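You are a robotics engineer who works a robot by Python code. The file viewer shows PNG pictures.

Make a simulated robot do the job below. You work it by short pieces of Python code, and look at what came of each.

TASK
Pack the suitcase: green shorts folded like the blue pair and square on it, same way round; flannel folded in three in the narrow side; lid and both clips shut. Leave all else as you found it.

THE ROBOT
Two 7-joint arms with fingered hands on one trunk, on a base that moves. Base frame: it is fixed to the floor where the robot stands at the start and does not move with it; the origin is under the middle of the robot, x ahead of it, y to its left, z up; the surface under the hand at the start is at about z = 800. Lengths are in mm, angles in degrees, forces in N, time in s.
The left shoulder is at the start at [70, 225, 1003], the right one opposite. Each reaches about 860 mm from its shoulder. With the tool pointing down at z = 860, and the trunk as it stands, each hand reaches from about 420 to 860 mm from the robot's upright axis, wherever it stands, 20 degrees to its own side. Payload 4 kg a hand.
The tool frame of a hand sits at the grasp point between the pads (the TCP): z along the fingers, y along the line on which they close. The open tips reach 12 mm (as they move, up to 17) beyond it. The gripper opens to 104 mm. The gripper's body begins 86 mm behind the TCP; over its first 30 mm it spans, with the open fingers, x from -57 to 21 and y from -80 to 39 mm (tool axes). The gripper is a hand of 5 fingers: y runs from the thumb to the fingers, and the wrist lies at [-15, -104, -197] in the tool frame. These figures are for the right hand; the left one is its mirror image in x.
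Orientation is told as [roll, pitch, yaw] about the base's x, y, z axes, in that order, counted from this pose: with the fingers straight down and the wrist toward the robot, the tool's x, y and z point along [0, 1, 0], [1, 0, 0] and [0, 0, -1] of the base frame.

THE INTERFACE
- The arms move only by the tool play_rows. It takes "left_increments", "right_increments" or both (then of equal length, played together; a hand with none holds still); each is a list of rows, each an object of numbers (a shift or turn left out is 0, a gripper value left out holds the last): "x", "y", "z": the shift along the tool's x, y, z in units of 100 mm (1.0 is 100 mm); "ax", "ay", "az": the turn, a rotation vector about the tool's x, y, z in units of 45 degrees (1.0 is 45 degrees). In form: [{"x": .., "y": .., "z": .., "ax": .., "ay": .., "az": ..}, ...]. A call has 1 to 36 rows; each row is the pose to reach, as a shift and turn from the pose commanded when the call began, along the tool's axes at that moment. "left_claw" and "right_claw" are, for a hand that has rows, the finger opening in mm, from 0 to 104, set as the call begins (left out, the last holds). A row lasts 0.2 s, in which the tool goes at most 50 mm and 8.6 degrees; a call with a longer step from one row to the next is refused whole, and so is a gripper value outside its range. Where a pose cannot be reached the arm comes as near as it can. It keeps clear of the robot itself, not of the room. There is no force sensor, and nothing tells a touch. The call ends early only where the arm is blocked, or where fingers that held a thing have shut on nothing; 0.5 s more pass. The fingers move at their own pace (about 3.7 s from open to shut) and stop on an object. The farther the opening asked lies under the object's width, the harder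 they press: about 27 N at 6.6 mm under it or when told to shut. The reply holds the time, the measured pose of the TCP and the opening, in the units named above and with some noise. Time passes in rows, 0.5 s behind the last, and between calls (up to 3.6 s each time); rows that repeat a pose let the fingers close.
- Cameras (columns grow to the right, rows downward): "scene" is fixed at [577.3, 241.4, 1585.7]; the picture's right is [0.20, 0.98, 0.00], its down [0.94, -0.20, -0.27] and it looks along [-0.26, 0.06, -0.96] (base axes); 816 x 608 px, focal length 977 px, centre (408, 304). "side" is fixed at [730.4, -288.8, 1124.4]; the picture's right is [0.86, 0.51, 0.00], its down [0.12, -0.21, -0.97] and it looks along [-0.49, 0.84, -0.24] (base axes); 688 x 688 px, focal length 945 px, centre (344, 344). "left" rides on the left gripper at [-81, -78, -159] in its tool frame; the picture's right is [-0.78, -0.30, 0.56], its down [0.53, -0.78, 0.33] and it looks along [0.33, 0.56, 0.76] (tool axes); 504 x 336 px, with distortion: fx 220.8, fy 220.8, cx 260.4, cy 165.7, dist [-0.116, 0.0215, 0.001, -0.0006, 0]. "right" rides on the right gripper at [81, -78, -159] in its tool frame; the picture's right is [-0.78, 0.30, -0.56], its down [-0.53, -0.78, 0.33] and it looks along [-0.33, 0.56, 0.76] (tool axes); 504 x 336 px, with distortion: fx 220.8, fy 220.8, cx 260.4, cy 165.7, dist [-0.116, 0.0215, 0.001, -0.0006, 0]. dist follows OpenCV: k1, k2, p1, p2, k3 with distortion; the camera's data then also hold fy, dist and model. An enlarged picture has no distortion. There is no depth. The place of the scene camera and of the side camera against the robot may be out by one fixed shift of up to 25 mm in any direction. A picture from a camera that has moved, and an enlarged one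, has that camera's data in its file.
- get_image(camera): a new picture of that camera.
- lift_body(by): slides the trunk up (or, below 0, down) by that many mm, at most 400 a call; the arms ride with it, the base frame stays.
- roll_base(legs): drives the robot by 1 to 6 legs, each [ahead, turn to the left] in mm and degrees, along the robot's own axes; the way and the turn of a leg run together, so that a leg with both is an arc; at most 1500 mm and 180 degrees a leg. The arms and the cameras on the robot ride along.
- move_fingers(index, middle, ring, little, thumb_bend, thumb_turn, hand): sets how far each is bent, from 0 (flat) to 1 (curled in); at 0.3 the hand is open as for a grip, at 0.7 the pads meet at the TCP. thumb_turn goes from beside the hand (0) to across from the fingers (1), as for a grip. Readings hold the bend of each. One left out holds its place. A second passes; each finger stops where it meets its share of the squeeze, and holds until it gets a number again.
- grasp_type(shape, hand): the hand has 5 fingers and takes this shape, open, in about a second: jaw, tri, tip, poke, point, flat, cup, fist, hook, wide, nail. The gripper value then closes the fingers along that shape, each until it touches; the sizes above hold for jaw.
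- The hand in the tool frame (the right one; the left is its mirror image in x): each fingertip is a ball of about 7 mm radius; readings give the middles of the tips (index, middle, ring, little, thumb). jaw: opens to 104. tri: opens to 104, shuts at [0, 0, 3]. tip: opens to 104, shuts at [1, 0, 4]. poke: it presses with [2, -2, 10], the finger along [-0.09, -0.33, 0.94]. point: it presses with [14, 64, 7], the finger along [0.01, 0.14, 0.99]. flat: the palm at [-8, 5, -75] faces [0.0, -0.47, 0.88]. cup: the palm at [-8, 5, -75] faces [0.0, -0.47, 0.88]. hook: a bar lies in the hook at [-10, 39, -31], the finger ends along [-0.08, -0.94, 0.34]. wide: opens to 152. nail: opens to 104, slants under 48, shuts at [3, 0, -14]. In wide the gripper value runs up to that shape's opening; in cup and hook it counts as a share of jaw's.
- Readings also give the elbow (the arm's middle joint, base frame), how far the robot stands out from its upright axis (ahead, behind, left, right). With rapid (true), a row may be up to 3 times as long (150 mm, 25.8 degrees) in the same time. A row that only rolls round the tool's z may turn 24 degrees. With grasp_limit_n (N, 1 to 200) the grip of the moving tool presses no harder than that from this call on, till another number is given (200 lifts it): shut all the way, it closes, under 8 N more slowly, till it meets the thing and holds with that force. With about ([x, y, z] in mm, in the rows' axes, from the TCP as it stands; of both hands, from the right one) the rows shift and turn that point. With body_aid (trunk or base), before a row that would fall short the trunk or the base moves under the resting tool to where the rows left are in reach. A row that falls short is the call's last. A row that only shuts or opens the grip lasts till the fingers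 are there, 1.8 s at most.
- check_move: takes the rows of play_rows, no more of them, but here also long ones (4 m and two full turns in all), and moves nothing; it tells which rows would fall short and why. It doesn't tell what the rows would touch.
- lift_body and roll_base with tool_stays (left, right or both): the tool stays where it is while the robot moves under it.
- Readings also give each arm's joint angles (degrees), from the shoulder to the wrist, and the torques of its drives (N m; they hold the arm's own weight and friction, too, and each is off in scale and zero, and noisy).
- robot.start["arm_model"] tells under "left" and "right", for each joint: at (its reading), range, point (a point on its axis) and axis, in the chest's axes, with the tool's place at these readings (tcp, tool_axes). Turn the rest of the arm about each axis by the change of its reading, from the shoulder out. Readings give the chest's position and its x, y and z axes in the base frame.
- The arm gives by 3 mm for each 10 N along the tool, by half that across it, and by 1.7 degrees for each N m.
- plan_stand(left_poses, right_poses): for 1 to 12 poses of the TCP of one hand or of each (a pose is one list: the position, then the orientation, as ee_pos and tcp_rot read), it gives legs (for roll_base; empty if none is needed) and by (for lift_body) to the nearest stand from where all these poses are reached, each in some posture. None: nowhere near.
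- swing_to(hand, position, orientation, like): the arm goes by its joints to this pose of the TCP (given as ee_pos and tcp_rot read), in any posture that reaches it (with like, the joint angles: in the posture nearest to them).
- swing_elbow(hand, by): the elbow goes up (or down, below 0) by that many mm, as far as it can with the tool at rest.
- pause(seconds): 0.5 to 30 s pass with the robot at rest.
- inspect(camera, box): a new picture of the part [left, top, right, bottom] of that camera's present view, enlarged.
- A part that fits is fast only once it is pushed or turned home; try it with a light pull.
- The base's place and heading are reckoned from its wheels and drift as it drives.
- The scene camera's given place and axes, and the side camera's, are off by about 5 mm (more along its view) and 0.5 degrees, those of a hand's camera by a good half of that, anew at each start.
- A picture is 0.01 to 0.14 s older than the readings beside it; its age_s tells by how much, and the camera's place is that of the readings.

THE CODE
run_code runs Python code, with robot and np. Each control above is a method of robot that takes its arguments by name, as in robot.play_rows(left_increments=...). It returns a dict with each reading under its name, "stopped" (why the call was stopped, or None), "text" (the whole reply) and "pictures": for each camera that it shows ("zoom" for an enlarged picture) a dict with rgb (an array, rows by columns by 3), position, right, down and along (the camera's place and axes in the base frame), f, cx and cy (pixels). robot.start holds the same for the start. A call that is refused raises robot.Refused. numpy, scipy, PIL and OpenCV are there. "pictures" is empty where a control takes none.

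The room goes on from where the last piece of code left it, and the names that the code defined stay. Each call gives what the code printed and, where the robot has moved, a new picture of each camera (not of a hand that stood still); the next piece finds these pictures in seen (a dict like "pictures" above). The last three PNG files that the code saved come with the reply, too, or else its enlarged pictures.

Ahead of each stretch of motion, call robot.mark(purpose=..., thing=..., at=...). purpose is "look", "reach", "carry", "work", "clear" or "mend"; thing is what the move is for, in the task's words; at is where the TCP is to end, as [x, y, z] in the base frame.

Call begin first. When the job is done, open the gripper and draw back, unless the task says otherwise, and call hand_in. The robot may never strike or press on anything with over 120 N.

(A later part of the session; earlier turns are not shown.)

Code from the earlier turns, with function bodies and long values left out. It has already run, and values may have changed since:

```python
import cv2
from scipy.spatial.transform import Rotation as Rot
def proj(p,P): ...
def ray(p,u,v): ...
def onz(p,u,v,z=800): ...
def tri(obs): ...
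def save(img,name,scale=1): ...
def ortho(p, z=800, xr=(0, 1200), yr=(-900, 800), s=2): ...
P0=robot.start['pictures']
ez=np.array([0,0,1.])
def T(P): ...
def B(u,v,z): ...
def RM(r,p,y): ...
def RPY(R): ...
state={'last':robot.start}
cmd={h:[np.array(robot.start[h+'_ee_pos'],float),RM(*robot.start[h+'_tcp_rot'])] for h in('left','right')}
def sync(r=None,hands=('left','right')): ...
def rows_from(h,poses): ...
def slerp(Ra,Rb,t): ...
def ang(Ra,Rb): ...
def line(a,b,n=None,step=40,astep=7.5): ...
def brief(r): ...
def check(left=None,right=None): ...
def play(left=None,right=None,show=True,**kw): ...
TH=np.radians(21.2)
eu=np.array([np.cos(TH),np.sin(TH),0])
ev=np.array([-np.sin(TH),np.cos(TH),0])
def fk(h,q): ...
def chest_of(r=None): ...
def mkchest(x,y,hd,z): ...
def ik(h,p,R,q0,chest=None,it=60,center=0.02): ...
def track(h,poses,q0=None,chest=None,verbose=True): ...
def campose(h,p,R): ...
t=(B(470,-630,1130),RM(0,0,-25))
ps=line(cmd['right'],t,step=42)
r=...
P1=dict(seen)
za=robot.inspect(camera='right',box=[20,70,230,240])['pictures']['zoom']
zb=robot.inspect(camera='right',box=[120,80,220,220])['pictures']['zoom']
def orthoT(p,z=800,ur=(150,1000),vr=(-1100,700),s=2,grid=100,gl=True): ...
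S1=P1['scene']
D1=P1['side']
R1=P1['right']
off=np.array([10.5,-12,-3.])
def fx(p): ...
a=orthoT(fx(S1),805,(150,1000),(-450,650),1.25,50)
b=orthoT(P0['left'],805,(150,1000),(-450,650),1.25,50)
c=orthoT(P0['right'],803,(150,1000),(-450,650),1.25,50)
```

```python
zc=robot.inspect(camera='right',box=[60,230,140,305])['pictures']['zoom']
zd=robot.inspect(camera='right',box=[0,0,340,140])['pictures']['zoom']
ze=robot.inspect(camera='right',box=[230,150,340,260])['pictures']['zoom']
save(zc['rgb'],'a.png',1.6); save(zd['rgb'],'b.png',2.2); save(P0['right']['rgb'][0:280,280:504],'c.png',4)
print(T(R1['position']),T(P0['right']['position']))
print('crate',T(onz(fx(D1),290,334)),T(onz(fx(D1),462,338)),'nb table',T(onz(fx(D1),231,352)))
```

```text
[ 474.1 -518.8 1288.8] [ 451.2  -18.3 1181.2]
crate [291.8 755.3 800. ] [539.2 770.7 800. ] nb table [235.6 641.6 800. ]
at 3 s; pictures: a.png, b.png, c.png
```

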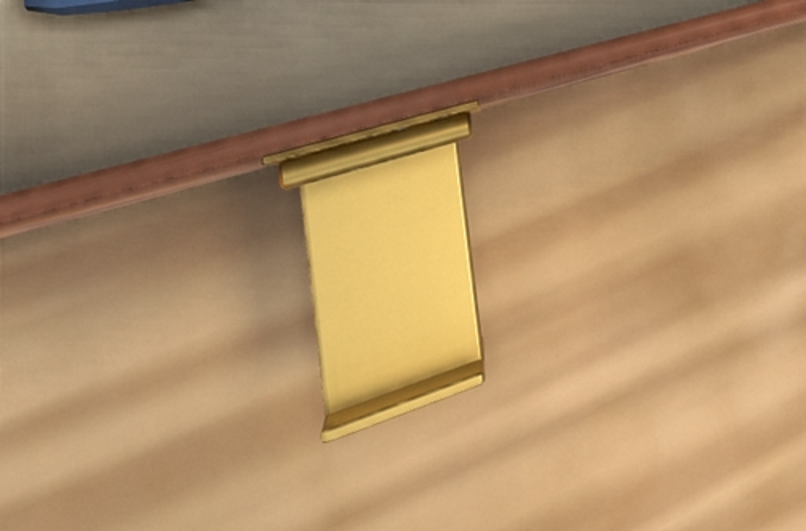

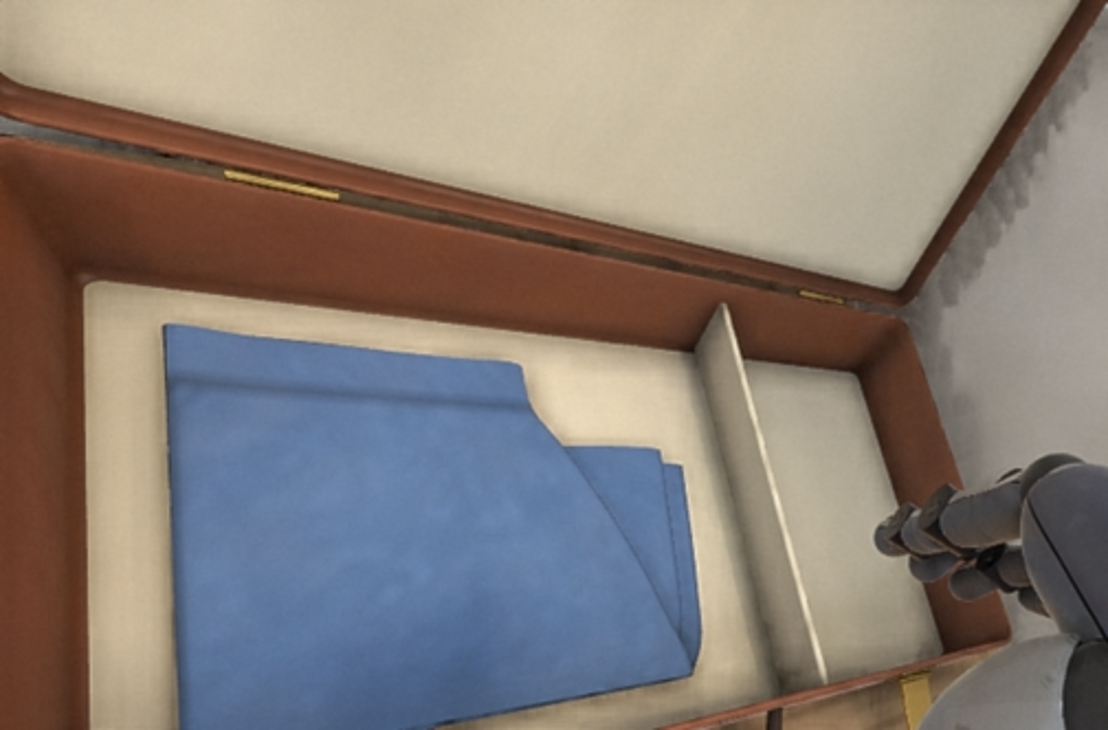

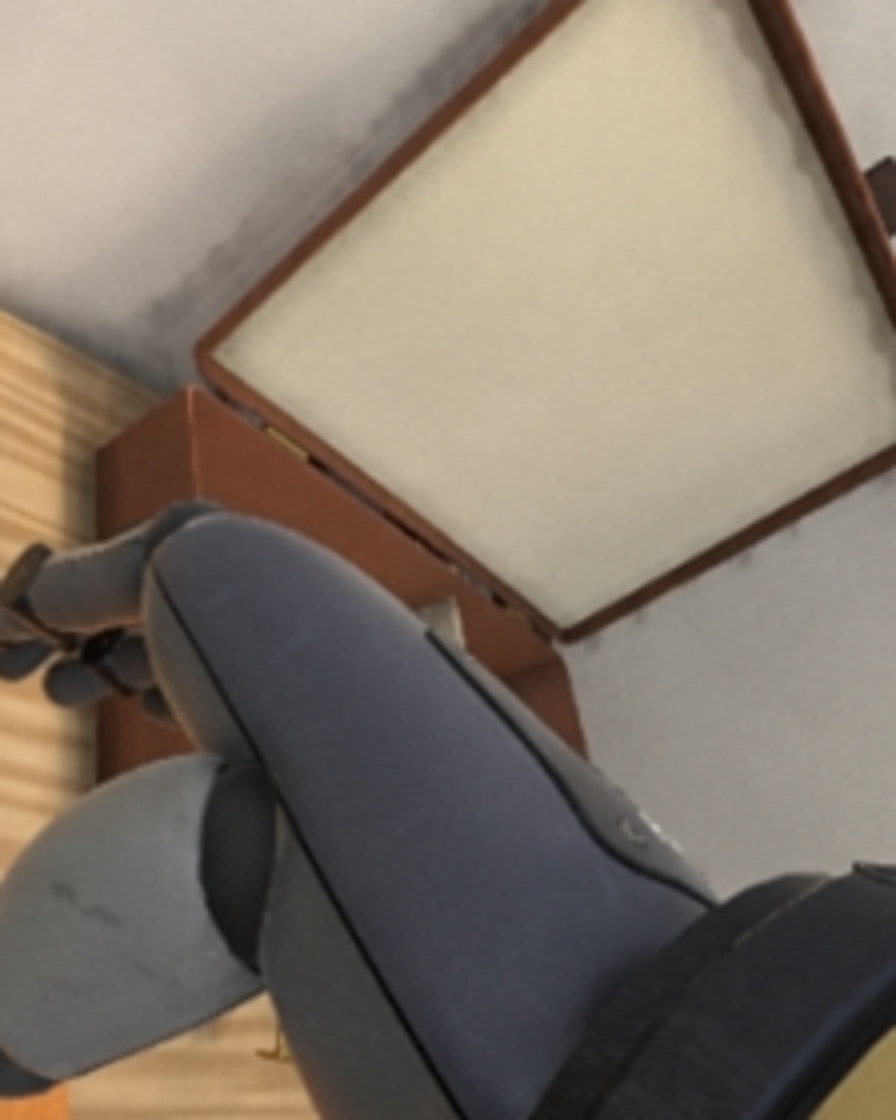

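```python
Ra=P0['right']
def cc(u,v): return (Ra,280+(u+.5)/4-.5,(v+.5)/4-.5)
def bb(u,v): return (zd,(u+.5)/2.2-.5,(v+.5)/2.2-.5)
for n,o in dict(hingeL0=[cc(266,427),bb(225,173)],hingeL1=[cc(308,457),bb(339,197)],div=[cc(455,597),bb(724,304)],rimBR=[cc(560,655),bb(903,322)],lidBR=[cc(560,627),bb(902,290)],lidBL=[cc(214,355),bb(8,80)],rimBL=[cc(192,385),bb(-8,135)]).items():
    X,res=tri(o); print(n,T(X),res)
for n,uv in dict(rimFR=(1010,640),divF=(825,680)).items(): print(n,T(onz(*bb(*uv),900)))
for n,uv in dict(flBL=(85,281),flBdiv=(695,351),flBR=(860,373)).items(): print(n,T(onz(*bb(*uv),806)))
def aa(u,v): return (za,(u+.5)/2-.5,(v+.5)/2-.5)
for n,uv in dict(waistL=(188,83),waistR=(612,129),foldL=(208,606),foldR=(820,500)).items(): print(n,T(onz(*aa(*uv),830)))
print('hem',T(onz(*aa(781,232),820)),T(onz(*aa(807,251),812)))
# stand test
def TB(u,v,hd,z=1003): 
    p=B(u,v,z); return mkchest(p[0],p[1],np.degrees(TH)+hd,z)
def RT(r,p,y): return Rot.from_euler('z',TH).as_matrix()@RM(r,p,y)
ch=TB(95,245,0)
def rel(h,ch):
    c,C=chest_of(); return (ch[0]+ch[1]@C.T@(cmd[h][0]-c), ch[1]@C.T@cmd[h][1])
for h,t in(('right',(B(882,30,812),RT(0,0,0))),('left',(B(762,455,812),RT(0,0,0)))):
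    a=rel(h,ch); print(T(a[0])); track(h,line(a,t),chest=ch)
print(robot.plan_stand(left_poses=[list(B(762,455,812))+[0,0,21.2]],right_poses=[list(B(882,30,812))+[0,0,21.2]])['text'])
```

```text
hingeL0 [ 857.7 -510.5  900.2] [1.5 1.5]
hingeL1 [ 851.2 -559.   901.6] [1.4 1.4]
div [ 816.  -815.1  881.8] [2.2 2.2]
rimBR [  801.8 -1016.9   896.4] [2.6 2.6]
lidBR [  837.2 -1029.4   901.6] [1.2 1.2]
lidBL [ 880.7 -442.   912.8] [1.1 1.1]
rimBL [ 859.2 -431.2  898.7] [0.4 0.4]
rimFR [ 449.  -974.8  900. ]
divF [ 475.5 -767.8  900. ]
flBL [ 851.7 -435.3  806. ]
flBdiv [ 818.1 -817.   806. ]
flBR [  795.9 -1019.7   806. ]
waistL [ 806.5 -467.3  830. ]
waistR [ 784.9 -650.7  830. ]
foldL [ 552.  -439.7  830. ]
foldR [ 516.6 -703.9  830. ]
hem [ 709.4 -743.   820. ] [ 696.7 -761.4  812. ]
[ 761.1 -172.4 1129.9]
right q [  92.4   20.4  -95.4   41.5 -100.3   54.5 -154.1] worst [ 0.   0.  17.9] elbow [ 476.1  102.3 1014.7]
[ 438.   750.  1020.6]
left q [-62.7 146.   47.8  86.8  81.6 -42.4  60.1] worst [3.8 0.5 1. ] elbow [ 160.7  751.  1120.5]
legs: [[0.0, 45.0], [212.1, 0.0], [0.0, -15.0]]
by: 0.0
at 3 s; pictures: scene, side
```

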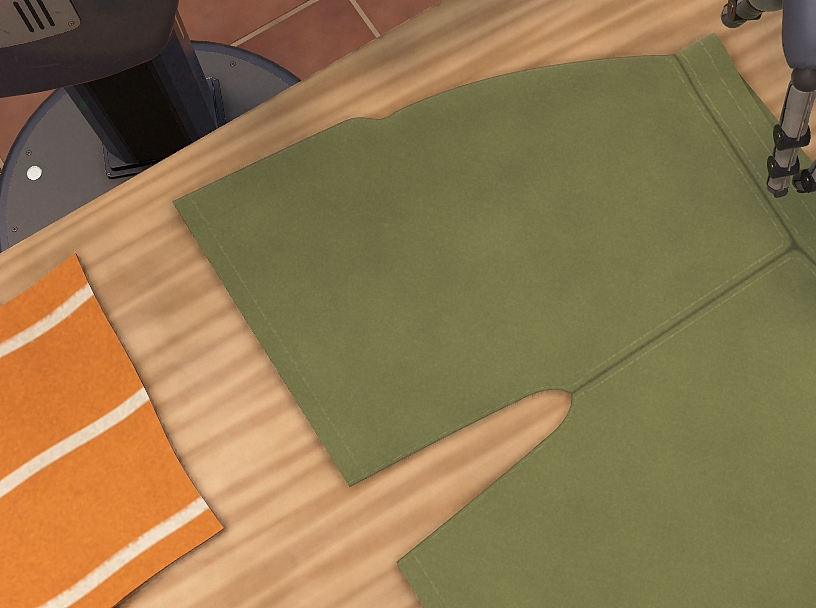

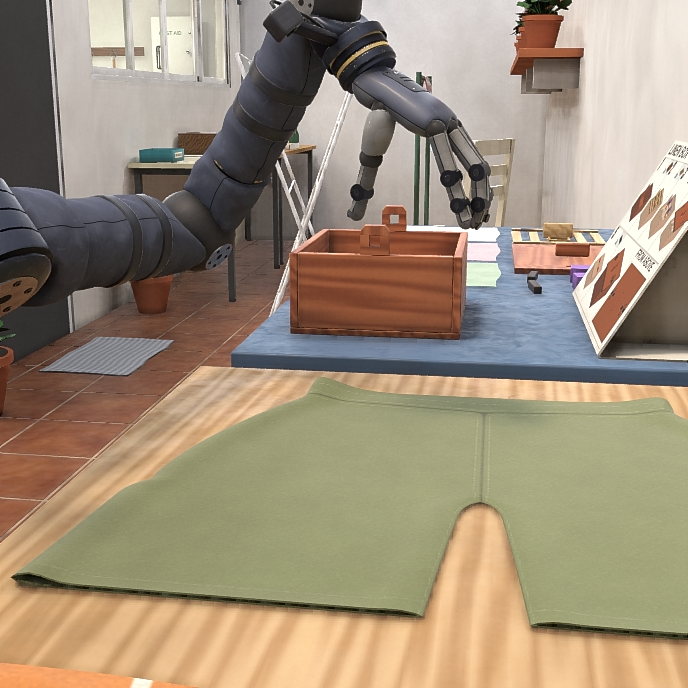

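```python
a=cmd['left']; mid=(np.array([600,240,1050.]),RM(0,0,0)); end=(np.array([662,215,812.]),RM(0,0,0))
ps=line(a,mid)+line(mid,end)
print(robot.check_move(left_increments=rows_from('left',ps))['text'][:600])
for q0 in ([95,45,-80,80,100,-80,20],[70,45,-70,80,90,-80,20],[95,45,-80,80,-80,80,-160]):
    q,ep,ea,el,mg=ik('left',*mid,q0); print(q,round(ep,1),round(ea,1),el,round(mg,1))
    track('left',line(mid,end)+line(end,(np.array([580,215,830.]),RM(0,-25,0))),q0=q)
print(RM(0,-25,0)[:,2])
```

```text
every row is in reach
left fingertips at the last pose, as now bent (base frame): [[720.0, 209.0, 809.0], [721.0, 226.0, 808.0], [722.0, 243.0, 812.0], [719.0, 258.0, 831.0], [603.0, 215.0, 810.0]]
[116.2  45.3 -84.6  87.1  82.6 -87.3  41.5] 0.0 0.0 [ 289.8  445.4 1113.5] 27.7
left q [ 78.5  59.9 -84.3 124.4  23.4 -67.2  77.5] worst [ 0.   0.  19.6] elbow [249.1 500.4 968.6]
[111.6  44.8 -77.7  87.1  79.1 -90.8  41. ] 0.0 0.0 [ 298.7  443.5 1098.3] 24.2
left q [ 77.3  59.9 -82.9 124.4  23.3 -67.5  76.8] worst [ 0.   0.  19.6] elbow [248.7 500.2 965.3]
[ 119.3   45.4  -89.3   87.   -95.1   85.  -138.2] 0.0 0.0 [ 284.   445.8 1123.7] 30.0
left q [  89.    59.9  -96.5  124.4 -156.3   65.   -97. ] worst [0.  0.  7.7] elbow [252.5 500.2 997.6]
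[ 0.4  0.  -0.9]
at 3 s; pictures: scene, side
```

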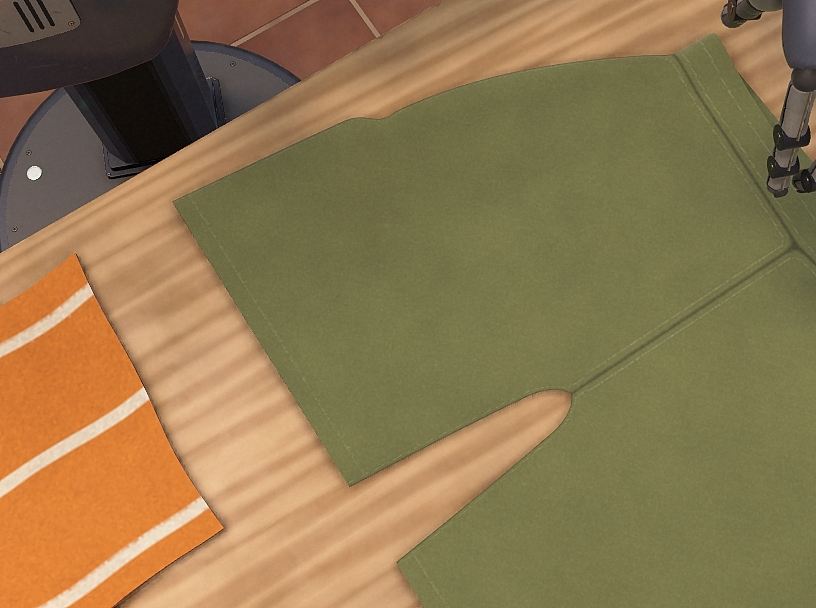

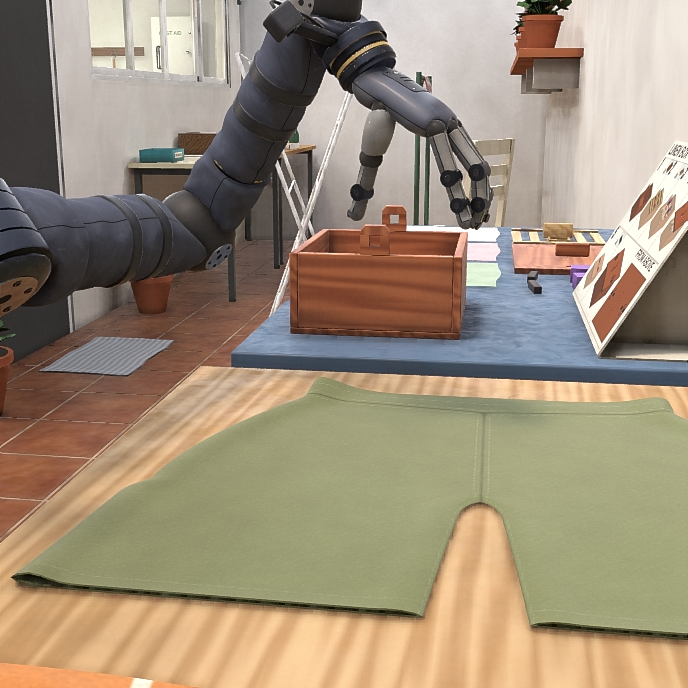

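```python
q0=np.array(state['last']['left_joint angles']); q1=np.array([111.6,44.8,-77.7,87.1,79.1,-90.8,41.])
for t in np.linspace(0,1,6):
    x,R,pts,_=fk('left',q0+(q1-q0)*t); print(x+[0,0,1003],pts[3]+[0,0,1003])
robot.mark(purpose='reach',thing='green shorts',at=[600,240,1050])
r=robot.swing_to(hand='left',position=[600,240,1050],orientation=[0,0,0],like=q1.tolist()); sync(r); brief(r)
```

```text
[ 342.8  505.  1020.5] [ 40.7 553.3 980.8]
[372.4 511.3 965.2] [ 56.8 545.7 925. ]
[442.5 458.4 927.7] [121.1 530.1 887.2]
[519.9 360.8 937.8] [210.8 506.1 901.9]
[571.1 267.8 983. ] [283.5 476.  979.1]
[ 600.   239.7 1049.6] [ 298.9  443.4 1098.3]
t 9.2 stopped None base [3.9, -0.9, -0.0] chest [0.1, -0.0, 1002.5]
  left [600.2, 240.2, 1049.8] T [ 646.4    6.9 1049.8] [0.1, 0.2, -0.2] w 103.8 q [112.1, 44.8, -78.2, 86.8, 79.5, -90.6, 40.8] elb [298.0, 443.0, 1099.0]
  right [665.8, -417.6, 1129.5] T [ 469.7 -630.1 1129.5] [-0.1, 0.1, -25.0] w 103.8 q [121.5, 35.1, -85.0, 41.0, -108.8, 92.0, -154.2] elb [309.0, -398.0, 1151.0]
at 9 s; pictures: scene, left, side
```

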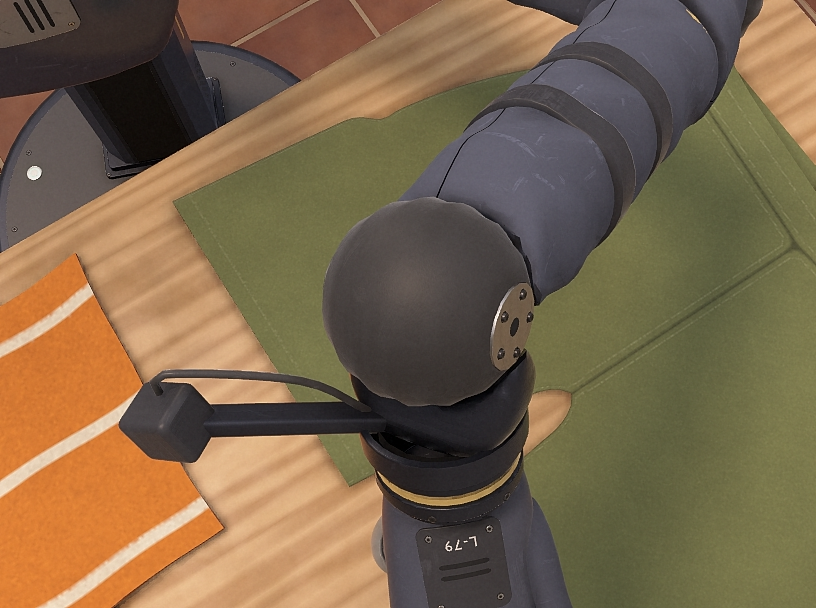

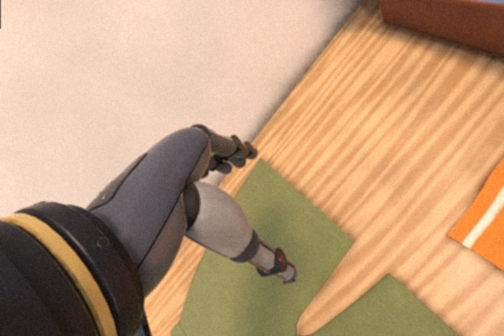

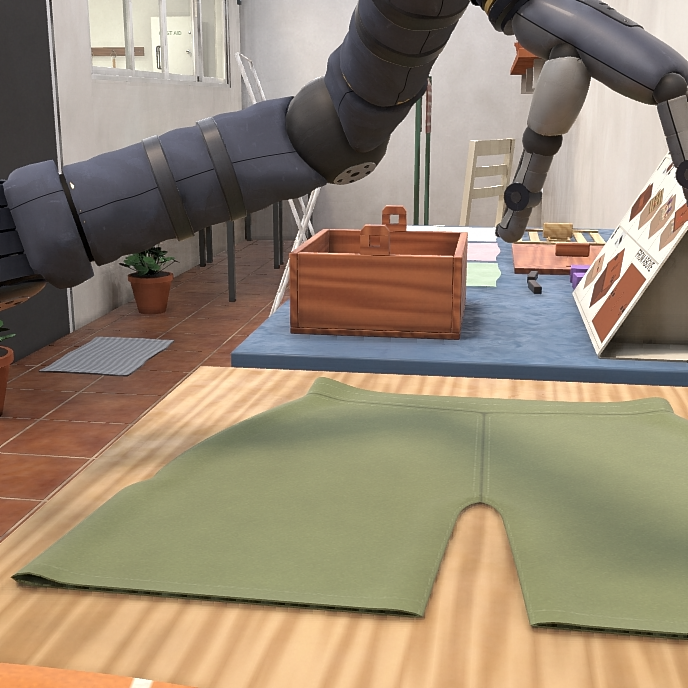

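```python
P2=dict(seen)
t=(np.array([630,-215,1050.]),RM(0,0,0))
robot.mark(purpose='reach',thing='green shorts',at=B(882,30,812).tolist())
r=play(right=line(cmd['right'],t,step=42))
P3r=r['pictures'].get('right') or robot.get_image(camera='right')['pictures']['right']
r=robot.roll_base(legs=[[0,89]]); sync(r); brief(r)
```

```text
t 10.9 stopped None base [3.9, -0.9, -0.0] chest [0.1, -0.3, 1002.5]
  left [600.1, 239.8, 1049.7] T [ 646.2    6.6 1049.7] [0.0, 0.2, -0.2] w 103.8 q [112.0, 44.8, -78.2, 86.8, 79.6, -90.6, 40.8] elb [298.0, 444.0, 1099.0]
  right [629.9, -214.6, 1050.5] T [ 509.7 -427.9 1050.5] [0.0, -0.2, 0.2] w 103.8 q [112.3, 38.6, -80.3, 79.9, -101.4, 88.1, -139.8] elb [319.0, -416.0, 1108.0]
  err right [-0.1  0.4  0.5] 0.3
t 15.1 stopped None base [-1.4, 0.4, 87.6] chest [0.3, 0.2, 1002.5]
  left [-212.1, 610.6, 1049.7] T [  23.1  646.  1049.7] [-0.1, 0.2, 87.3] w 103.8 q [111.9, 44.6, -78.0, 86.7, 79.5, -90.7, 40.8] elb [-429.0, 318.0, 1099.0]
  right [243.1, 620.4, 1050.1] T [ 451.   490.5 1050.1] [0.1, -0.2, 87.6] w 103.8 q [112.2, 38.7, -80.3, 79.8, -101.4, 88.1, -139.8] elb [430.0, 300.1, 1108.0]
at 15 s; pictures: scene, right, left, side
```

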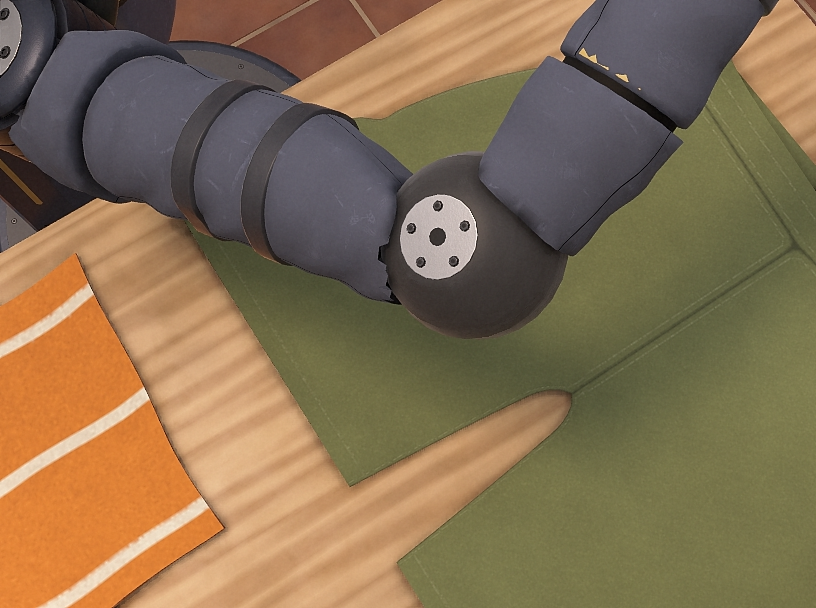

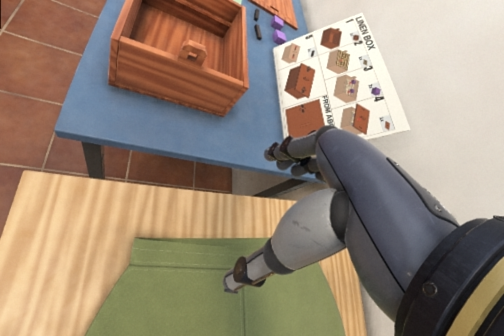

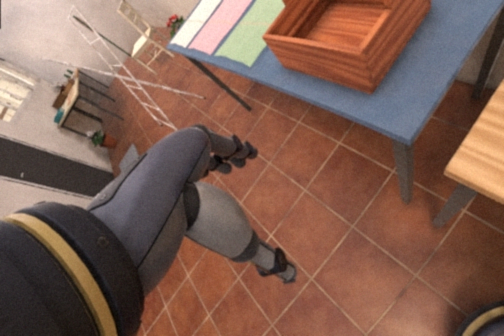

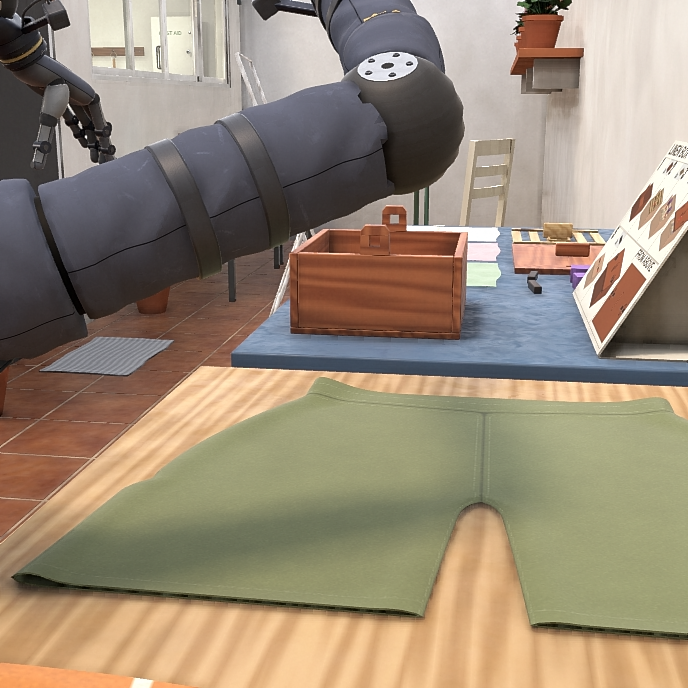

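```python
P4=dict(seen)
z=robot.inspect(camera='scene',box=[0,0,360,270])['pictures']['zoom']
save(z['rgb'],'a.png'); save(P1['scene']['rgb'][0:270,0:360],'b.png',2.26)
print('leg',T(onz(P4['left'],438,224,0)),'nb leg',T(onz(P4['left'],406,203,0)),'corner',T(onz(P4['left'],444,174,800)),T(onz(P4['right'],24,170,800)))
print('waist near',T(onz(P4['right'],136,237,815)))
save(orthoT(P4['right'],808,(150,1000),(200,1100),1.25,50),'c.png')
```

```text
leg [252.1 525.2   0. ] nb leg [254.4 683.4  -0. ] corner [201.4 570.2 800. ] [210.4 565.4 800. ]
waist near [378.4 479.1 815. ]
at 15 s; pictures: a.png, b.png, c.png
```

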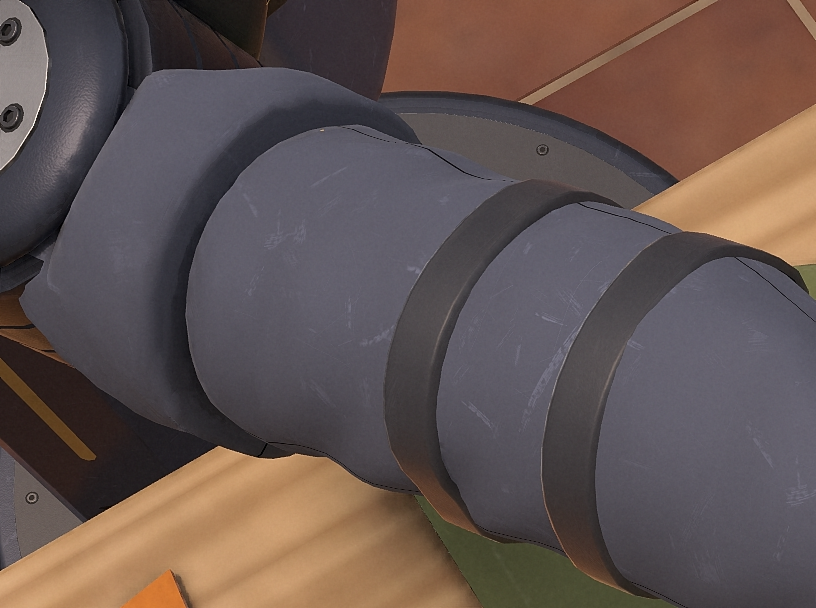

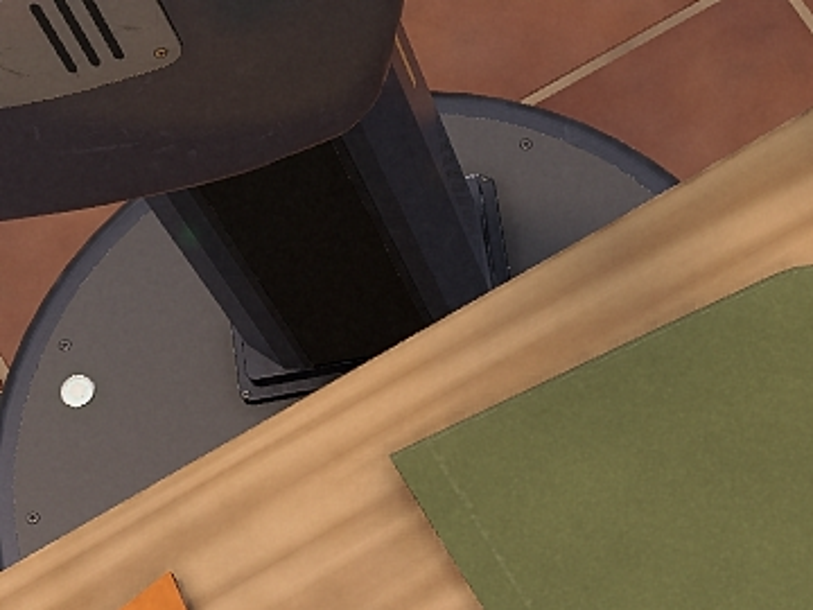

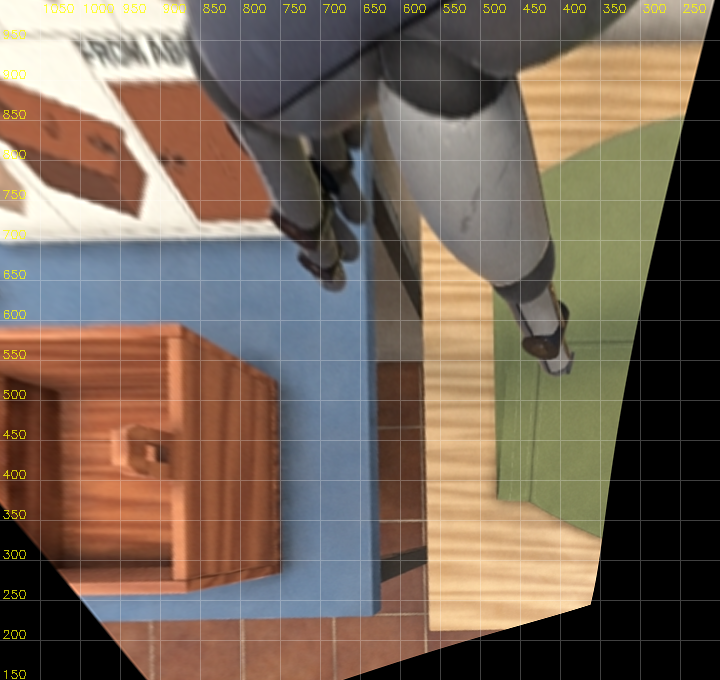

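```python
Sx=fx(S1)
for z in(200,250,300,350):
    print(z,[round(float(np.linalg.norm(onz(Sx,u,v,z)[:2])),0) for u,v in[(0,195),(200,41),(298,80),(50,95)]],onz(Sx,108,178,z),onz(Sx,218,78,z))
for z in(780,810,840,870,900):
    print(z,'h0 front',onz(Sx,60,88,z),onz(Sx,155,58,z),onz(Sx,176,12,z),'h88 front',onz(Sx,175,10,z),onz(Sx,168,40,z))
```

```text
200 [275.0, 293.0, 282.0, 292.0] [-79.7 -98.  200. ] [-212.7   92.1  200. ]
250 [252.0, 264.0, 265.0, 259.0] [-55.5 -86.1 250. ] [-183.8   97.1  250. ]
300 [229.0, 236.0, 251.0, 227.0] [-31.4 -74.3 300. ] [-154.8  102.   300. ]
350 [209.0, 209.0, 238.0, 194.0] [ -7.3 -62.5 350. ] [-125.9  107.   350. ]
780 h0 front [103.6   7.6 780. ] [ 91.1  96.3 780. ] [ 47.6 121.9 780. ] h88 front [ 45.3 121.3 780. ] [ 75.1 110.5 780. ]
810 h0 front [121.7  15.9 810. ] [109.6 101.2 810. ] [ 67.8 125.9 810. ] h88 front [ 65.6 125.4 810. ] [ 94.3 115.  810. ]
840 h0 front [139.8  24.2 840. ] [128.2 106.2 840. ] [ 88. 130. 840.] h88 front [ 85.8 129.4 840. ] [113.4 119.4 840. ]
870 h0 front [157.9  32.4 870. ] [146.8 111.2 870. ] [108.1 134.  870. ] h88 front [106.1 133.4 870. ] [132.6 123.9 870. ]
900 h0 front [176.   40.7 900. ] [165.3 116.2 900. ] [128.3 138.  900. ] h88 front [126.4 137.5 900. ] [151.7 128.3 900. ]
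at 15 s; pictures: none, as the robot has not moved
```

```python
r=robot.lift_body(by=70); sync(r)
r=robot.roll_base(legs=[[240,0],[0,-66.5]]); sync(r); brief(r); print(T(r['chest position']))
```

```text
t 21.3 stopped None base [11.4, 242.4, 19.3] chest [10.5, 241.8, 1072.3]
  left [498.3, 665.9, 1119.2] T [ 705.4  440.6 1119.2] [-0.1, 0.2, 19.1] w 103.8 q [111.9, 44.6, -78.1, 86.7, 79.5, -90.7, 40.9] elb [147.0, 758.0, 1169.0]
  right [676.5, 247.1, 1119.9] T [ 720.1  -14.3 1119.9] [0.1, -0.2, 19.5] w 103.8 q [112.3, 38.7, -80.5, 79.8, -101.3, 87.9, -139.8] elb [448.0, -46.0, 1178.0]
[  97.2  221.6 1072.3]
at 21 s; pictures: scene, right, left, side
```

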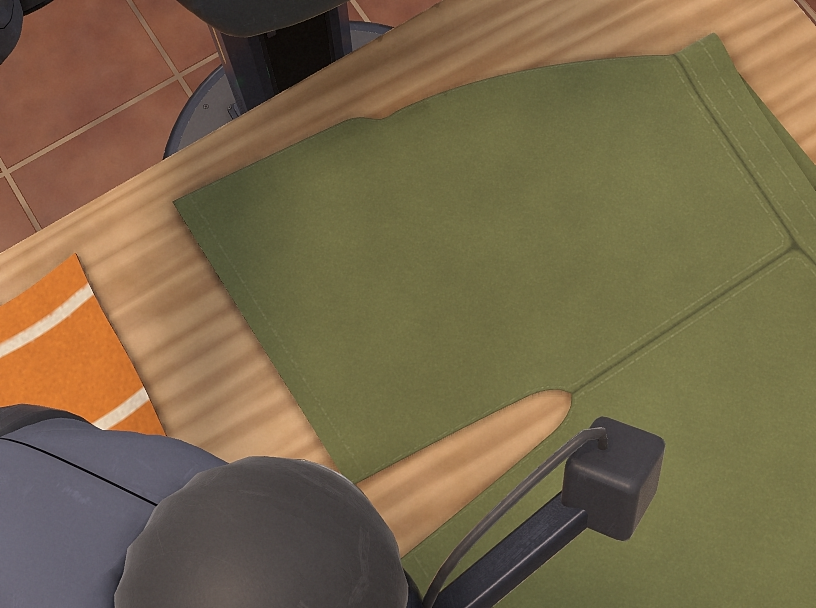

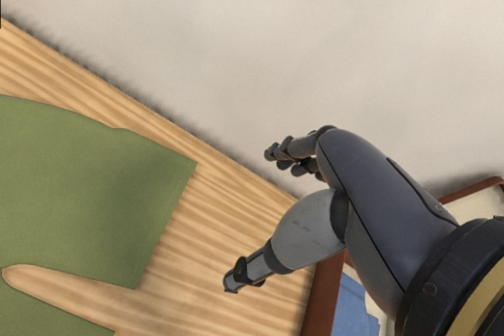

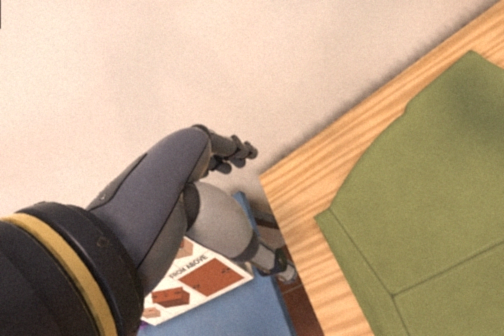

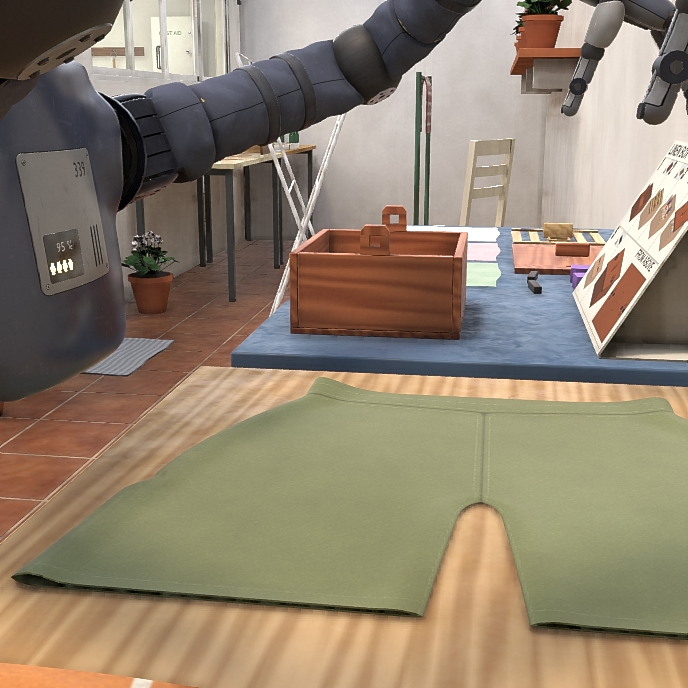

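```python
P5=dict(seen)
save(orthoT(P5['right'],805,(500,1000),(-150,600),0.75,50),'a.png')
save(orthoT(P5['left'],808,(500,1000),(-150,600),0.75,50),'b.png')
print('hem out',tri([(P5['right'],196,162),(P5['left'],471,50)]), T(onz(P5['right'],196,162,804)),T(onz(P5['left'],471,50,804)))
print('hem in',T(onz(P5['right'],135,289,804)),'crotch',T(onz(P5['right'],2,272,804)))
print('waist far',T(onz(P5['left'],314,216,815)),'bandmid',T(onz(P5['left'],393,295,808)))
```

```text
hem out (array([829.1, 333.6, 805.2]), array([0.9, 0.9])) [893.3  11.1 804. ] [895.4  10.1 804. ]
hem in [610.4   3.6 804. ] crotch [569.9 190.  804. ]
waist far [772.9 483.3 815. ] bandmid [579.5 422.2 808. ]
at 21 s; pictures: a.png, b.png
```

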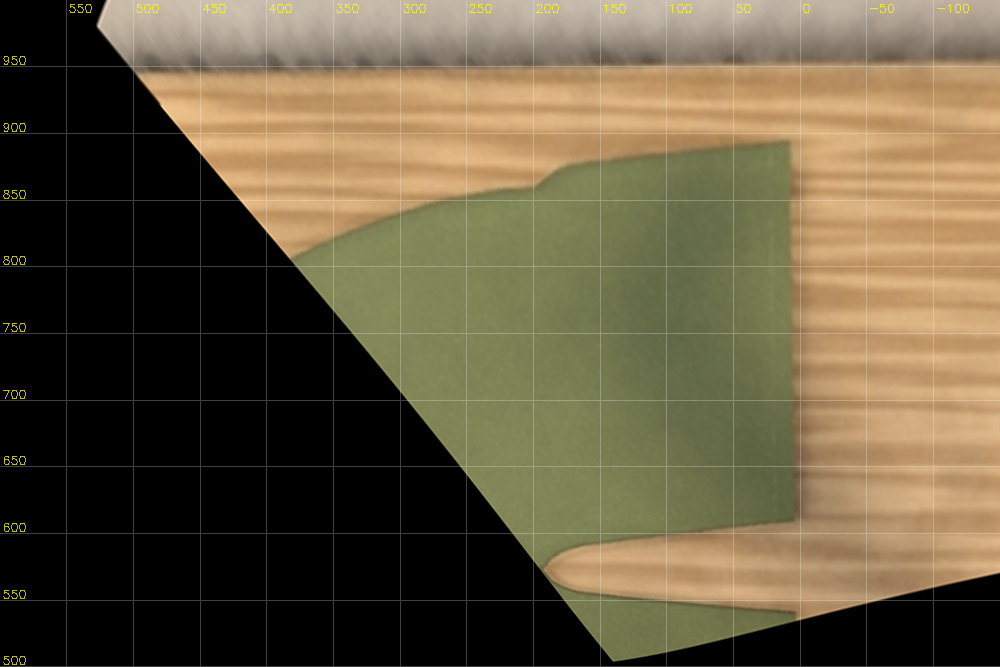

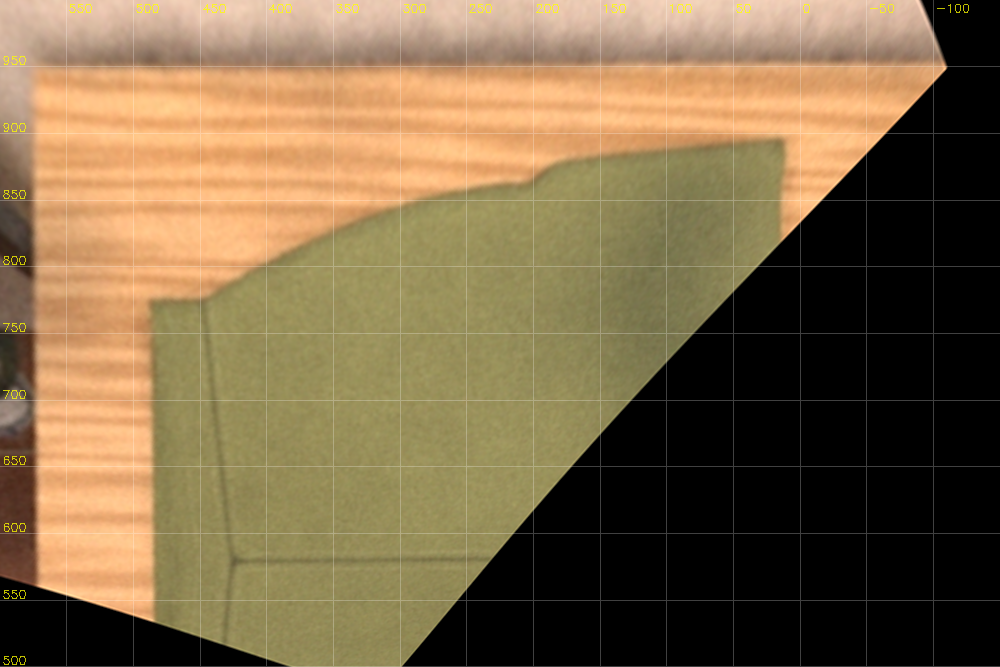

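```python
def smooth(a,b,n):
    pa,Ra=a; pb,Rb=b; pa=np.asarray(pa,float); pb=np.asarray(pb,float); out=[]
    for i in range(1,n+1):
        t=i/n; s=0.5*t+0.5*(3*t*t-2*t**3); out.append((pa+(pb-pa)*s,slerp(Ra,Rb,s)))
    return out
tr=(B(875,42,850),RT(0,0,0)); tl=(B(757,456,850),RT(0,0,0))
pr=smooth(cmd['right'],tr,10); pl=smooth(cmd['left'],tl,10)
c=robot.check_move(right_increments=rows_from('right',pr+[(B(875,42,810),tr[1])]),left_increments=rows_from('left',pl+[(B(757,456,810),tl[1])])); print(c['text'][:200])
if 'short' not in c['text']:
    robot.mark(purpose='reach',thing='green shorts',at=B(875,42,815).tolist())
    r=play(left=pl,right=pr,left_claw=66,right_claw=66)
    print(r['left_fingertips'],r['right_fingertips'],r['right_bend']); print(r['left_joint torques'],r['right_joint torques'])
```

```text
every row is in reach
left fingertips at the last pose, as now bent (base frame): [[597.0, 714.0, 807.0], [592.0, 730.0, 806.0], [586.0, 746.0, 810.0], [578.0, 759.0, 829.0], [486.0, 677.0, 808.0]]
ri
t 23.8 stopped None base [11.4, 242.4, 19.3] chest [10.4, 241.2, 1071.9]
  left [540.6, 698.4, 850.2] T [756.6 455.6 850.2] [0.0, 0.4, 21.0] w 67.0 q [85.3, 48.5, -87.4, 90.2, 59.7, -63.5, 50.1] elb [145.0, 775.0, 1054.0]
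  right [799.6, 355.2, 850.1] T [873.9  42.  850.1] [-0.2, -0.1, 21.1] w 67.0 q [86.9, 15.4, -87.7, 42.4, -111.3, 55.9, -149.1] elb [478.0, 94.0, 1055.0]
  err left [-0.3 -0.5  0.2] 0.4
  err right [-1.  -0.4  0.1] 0.2
[[-6.4, 38.8, 3.8], [11.2, 39.2, 3.9], [27.0, 41.0, -0.4], [43.1, 41.7, -13.1], [-0.1, -41.4, 3.0]] [[6.1, 40.1, 3.8], [-10.9, 39.4, 4.3], [-27.2, 41.0, 0.0], [-42.4, 39.3, -11.3], [-0.1, -39.7, 2.7]] [0.45, 0.44, 0.44, 0.46, 0.44, 0.99]
[16.49, 1.91, 7.79, -0.38, -0.55, 0.37, 0.0] [23.1, 0.88, 4.57, 1.03, -0.49, -0.68, 0.17]
at 24 s; pictures: scene, right, left, side
```

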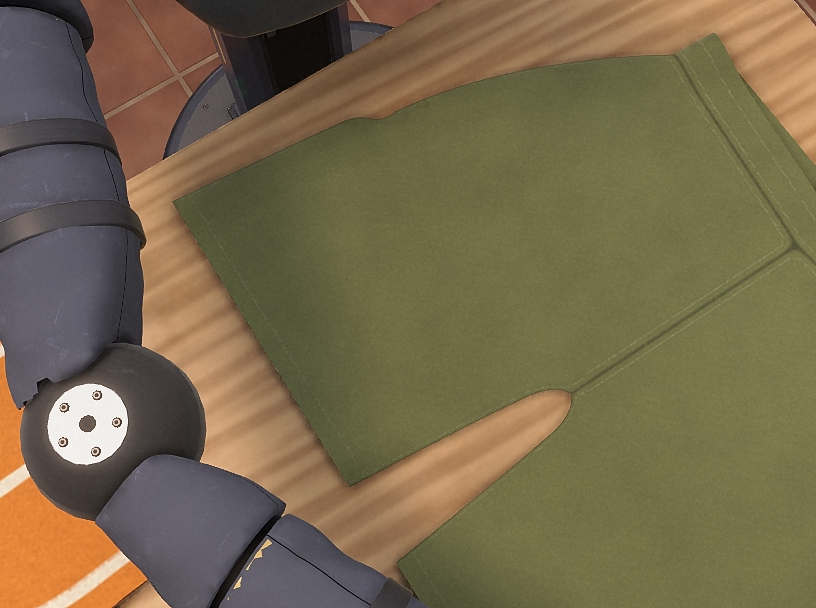

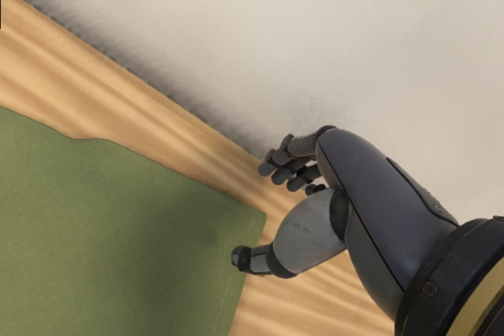

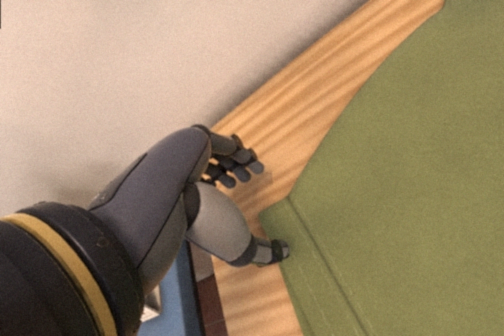

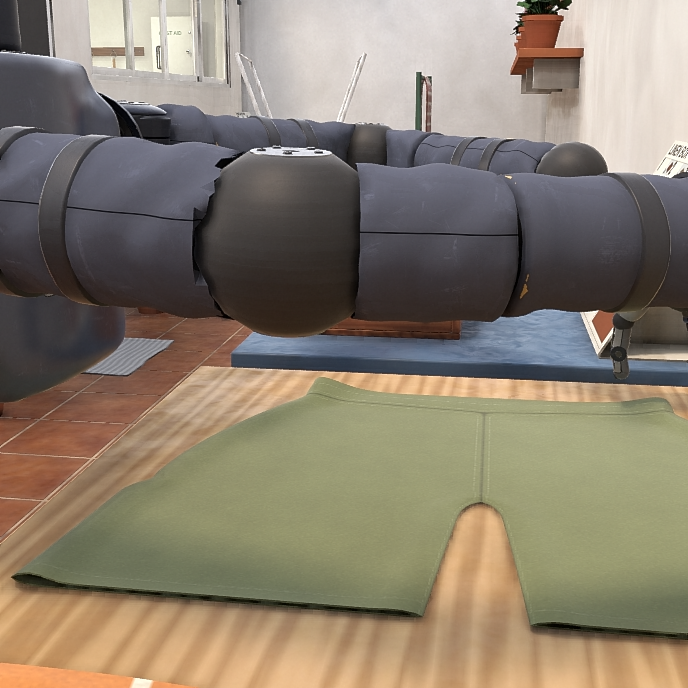

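```python
P6=dict(seen)
X,res=tri([(P5['right'],196,162),(P6['right'],266,212)]); print('hem',T(X),res)
X,res=tri([(P5['left'],314,216),(P6['left'],259,213)]); print('waist',T(X),res)
X,res=tri([(P5['left'],330,207),(P6['left'],289,196)]); print('band',T(X),res)
def tips(h,r=None):
    r=r or state['last']; R=RM(*r[h+'_tcp_rot']); return T(np.array(r[h+'_ee_pos'])+np.array(r[h+'_fingertips'])@R.T)
print(tips('right'));print(tips('left'))
a=robot.inspect(camera='right',box=[200,120,350,280]); b=robot.inspect(camera='left',box=[180,130,340,290])
```

```text
hem [889.3  12.2 815.1] [1.7 1.7]
waist [775.2 485.6 806.7] [0.4 0.4]
band [773.7 444.6 807.9] [0.6 0.6]
[[914.1  48.  846.3]
 [913.3  31.  845.9]
 [914.9  14.7 850.3]
 [913.1  -0.4 861.6]
 [834.2  42.  847.3]]
[[795.3 449.1 846.1]
 [795.8 466.7 846. ]
 [797.7 482.5 850.3]
 [798.5 498.6 863. ]
 [715.2 455.7 847.5]]
at 24 s; pictures: 033_zoom.png, 034_zoom.png
```

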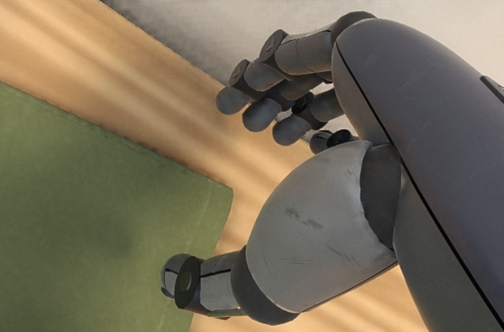

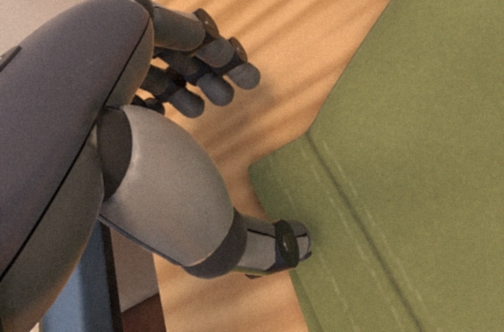

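```python
def force(h,r,ref):
    q=np.array(r[h+'_joint angles']); x,R,pts,axs=fk(h,q); J=np.cross(axs,x-pts)/1000
    dt=np.array(r[h+'_joint torques'])-np.array(ref[h+'_joint torques'])
    F=np.linalg.lstsq(J,-dt,rcond=None)[0]; c,C=chest_of(r); return T(C@F)
ref=state['last']
tr=(B(875,42,811),RT(0,0,0)); tl=(B(757,456,811),RT(0,0,0))
r=play(left=smooth(cmd['left'],tl,4),right=smooth(cmd['right'],tr,4))
print(force('left',r,ref),force('right',r,ref)); print(tips('right'));print(tips('left'))
a=robot.inspect(camera='right',box=[200,120,350,280]); b=robot.inspect(camera='left',box=[180,130,340,290]); c=robot.inspect(camera='side',box=[568,340,688,460])
```

```text
t 25.1 stopped None base [11.4, 242.4, 19.3] chest [9.9, 241.1, 1071.5]
  left [540.5, 699.0, 813.1] T [756.7 456.2 813.1] [-0.1, 0.4, 21.1] w 66.7 q [82.6, 48.1, -89.8, 89.1, 57.0, -59.4, 52.1] elb [146.0, 773.0, 1041.0]
  right [800.1, 355.5, 812.4] T [874.5  42.1 812.4] [-0.2, -0.1, 21.0] w 66.7 q [83.6, 14.4, -88.5, 40.2, -112.3, 52.2, -148.9] elb [476.0, 100.0, 1036.0]
  err left [-0.4  0.1  2.1] 0.4
  err right [-0.5 -0.1  1.4] 0.3
[-2.2  1.3  4.7] [-3.6 -1.5  5.6]
[[914.6  48.1 808.6]
 [913.9  31.1 808.2]
 [915.4  14.8 812.6]
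 [913.6  -0.4 823.9]
 [834.8  42.1 809.6]]
[[795.5 449.8 809. ]
 [795.9 467.4 808.9]
 [797.7 483.2 813.2]
 [798.6 499.3 825.8]
 [715.3 456.2 810.4]]
at 25 s; pictures: scene, right, left, side, 036_zoom.png, 037_zoom.png, 038_zoom.png
```

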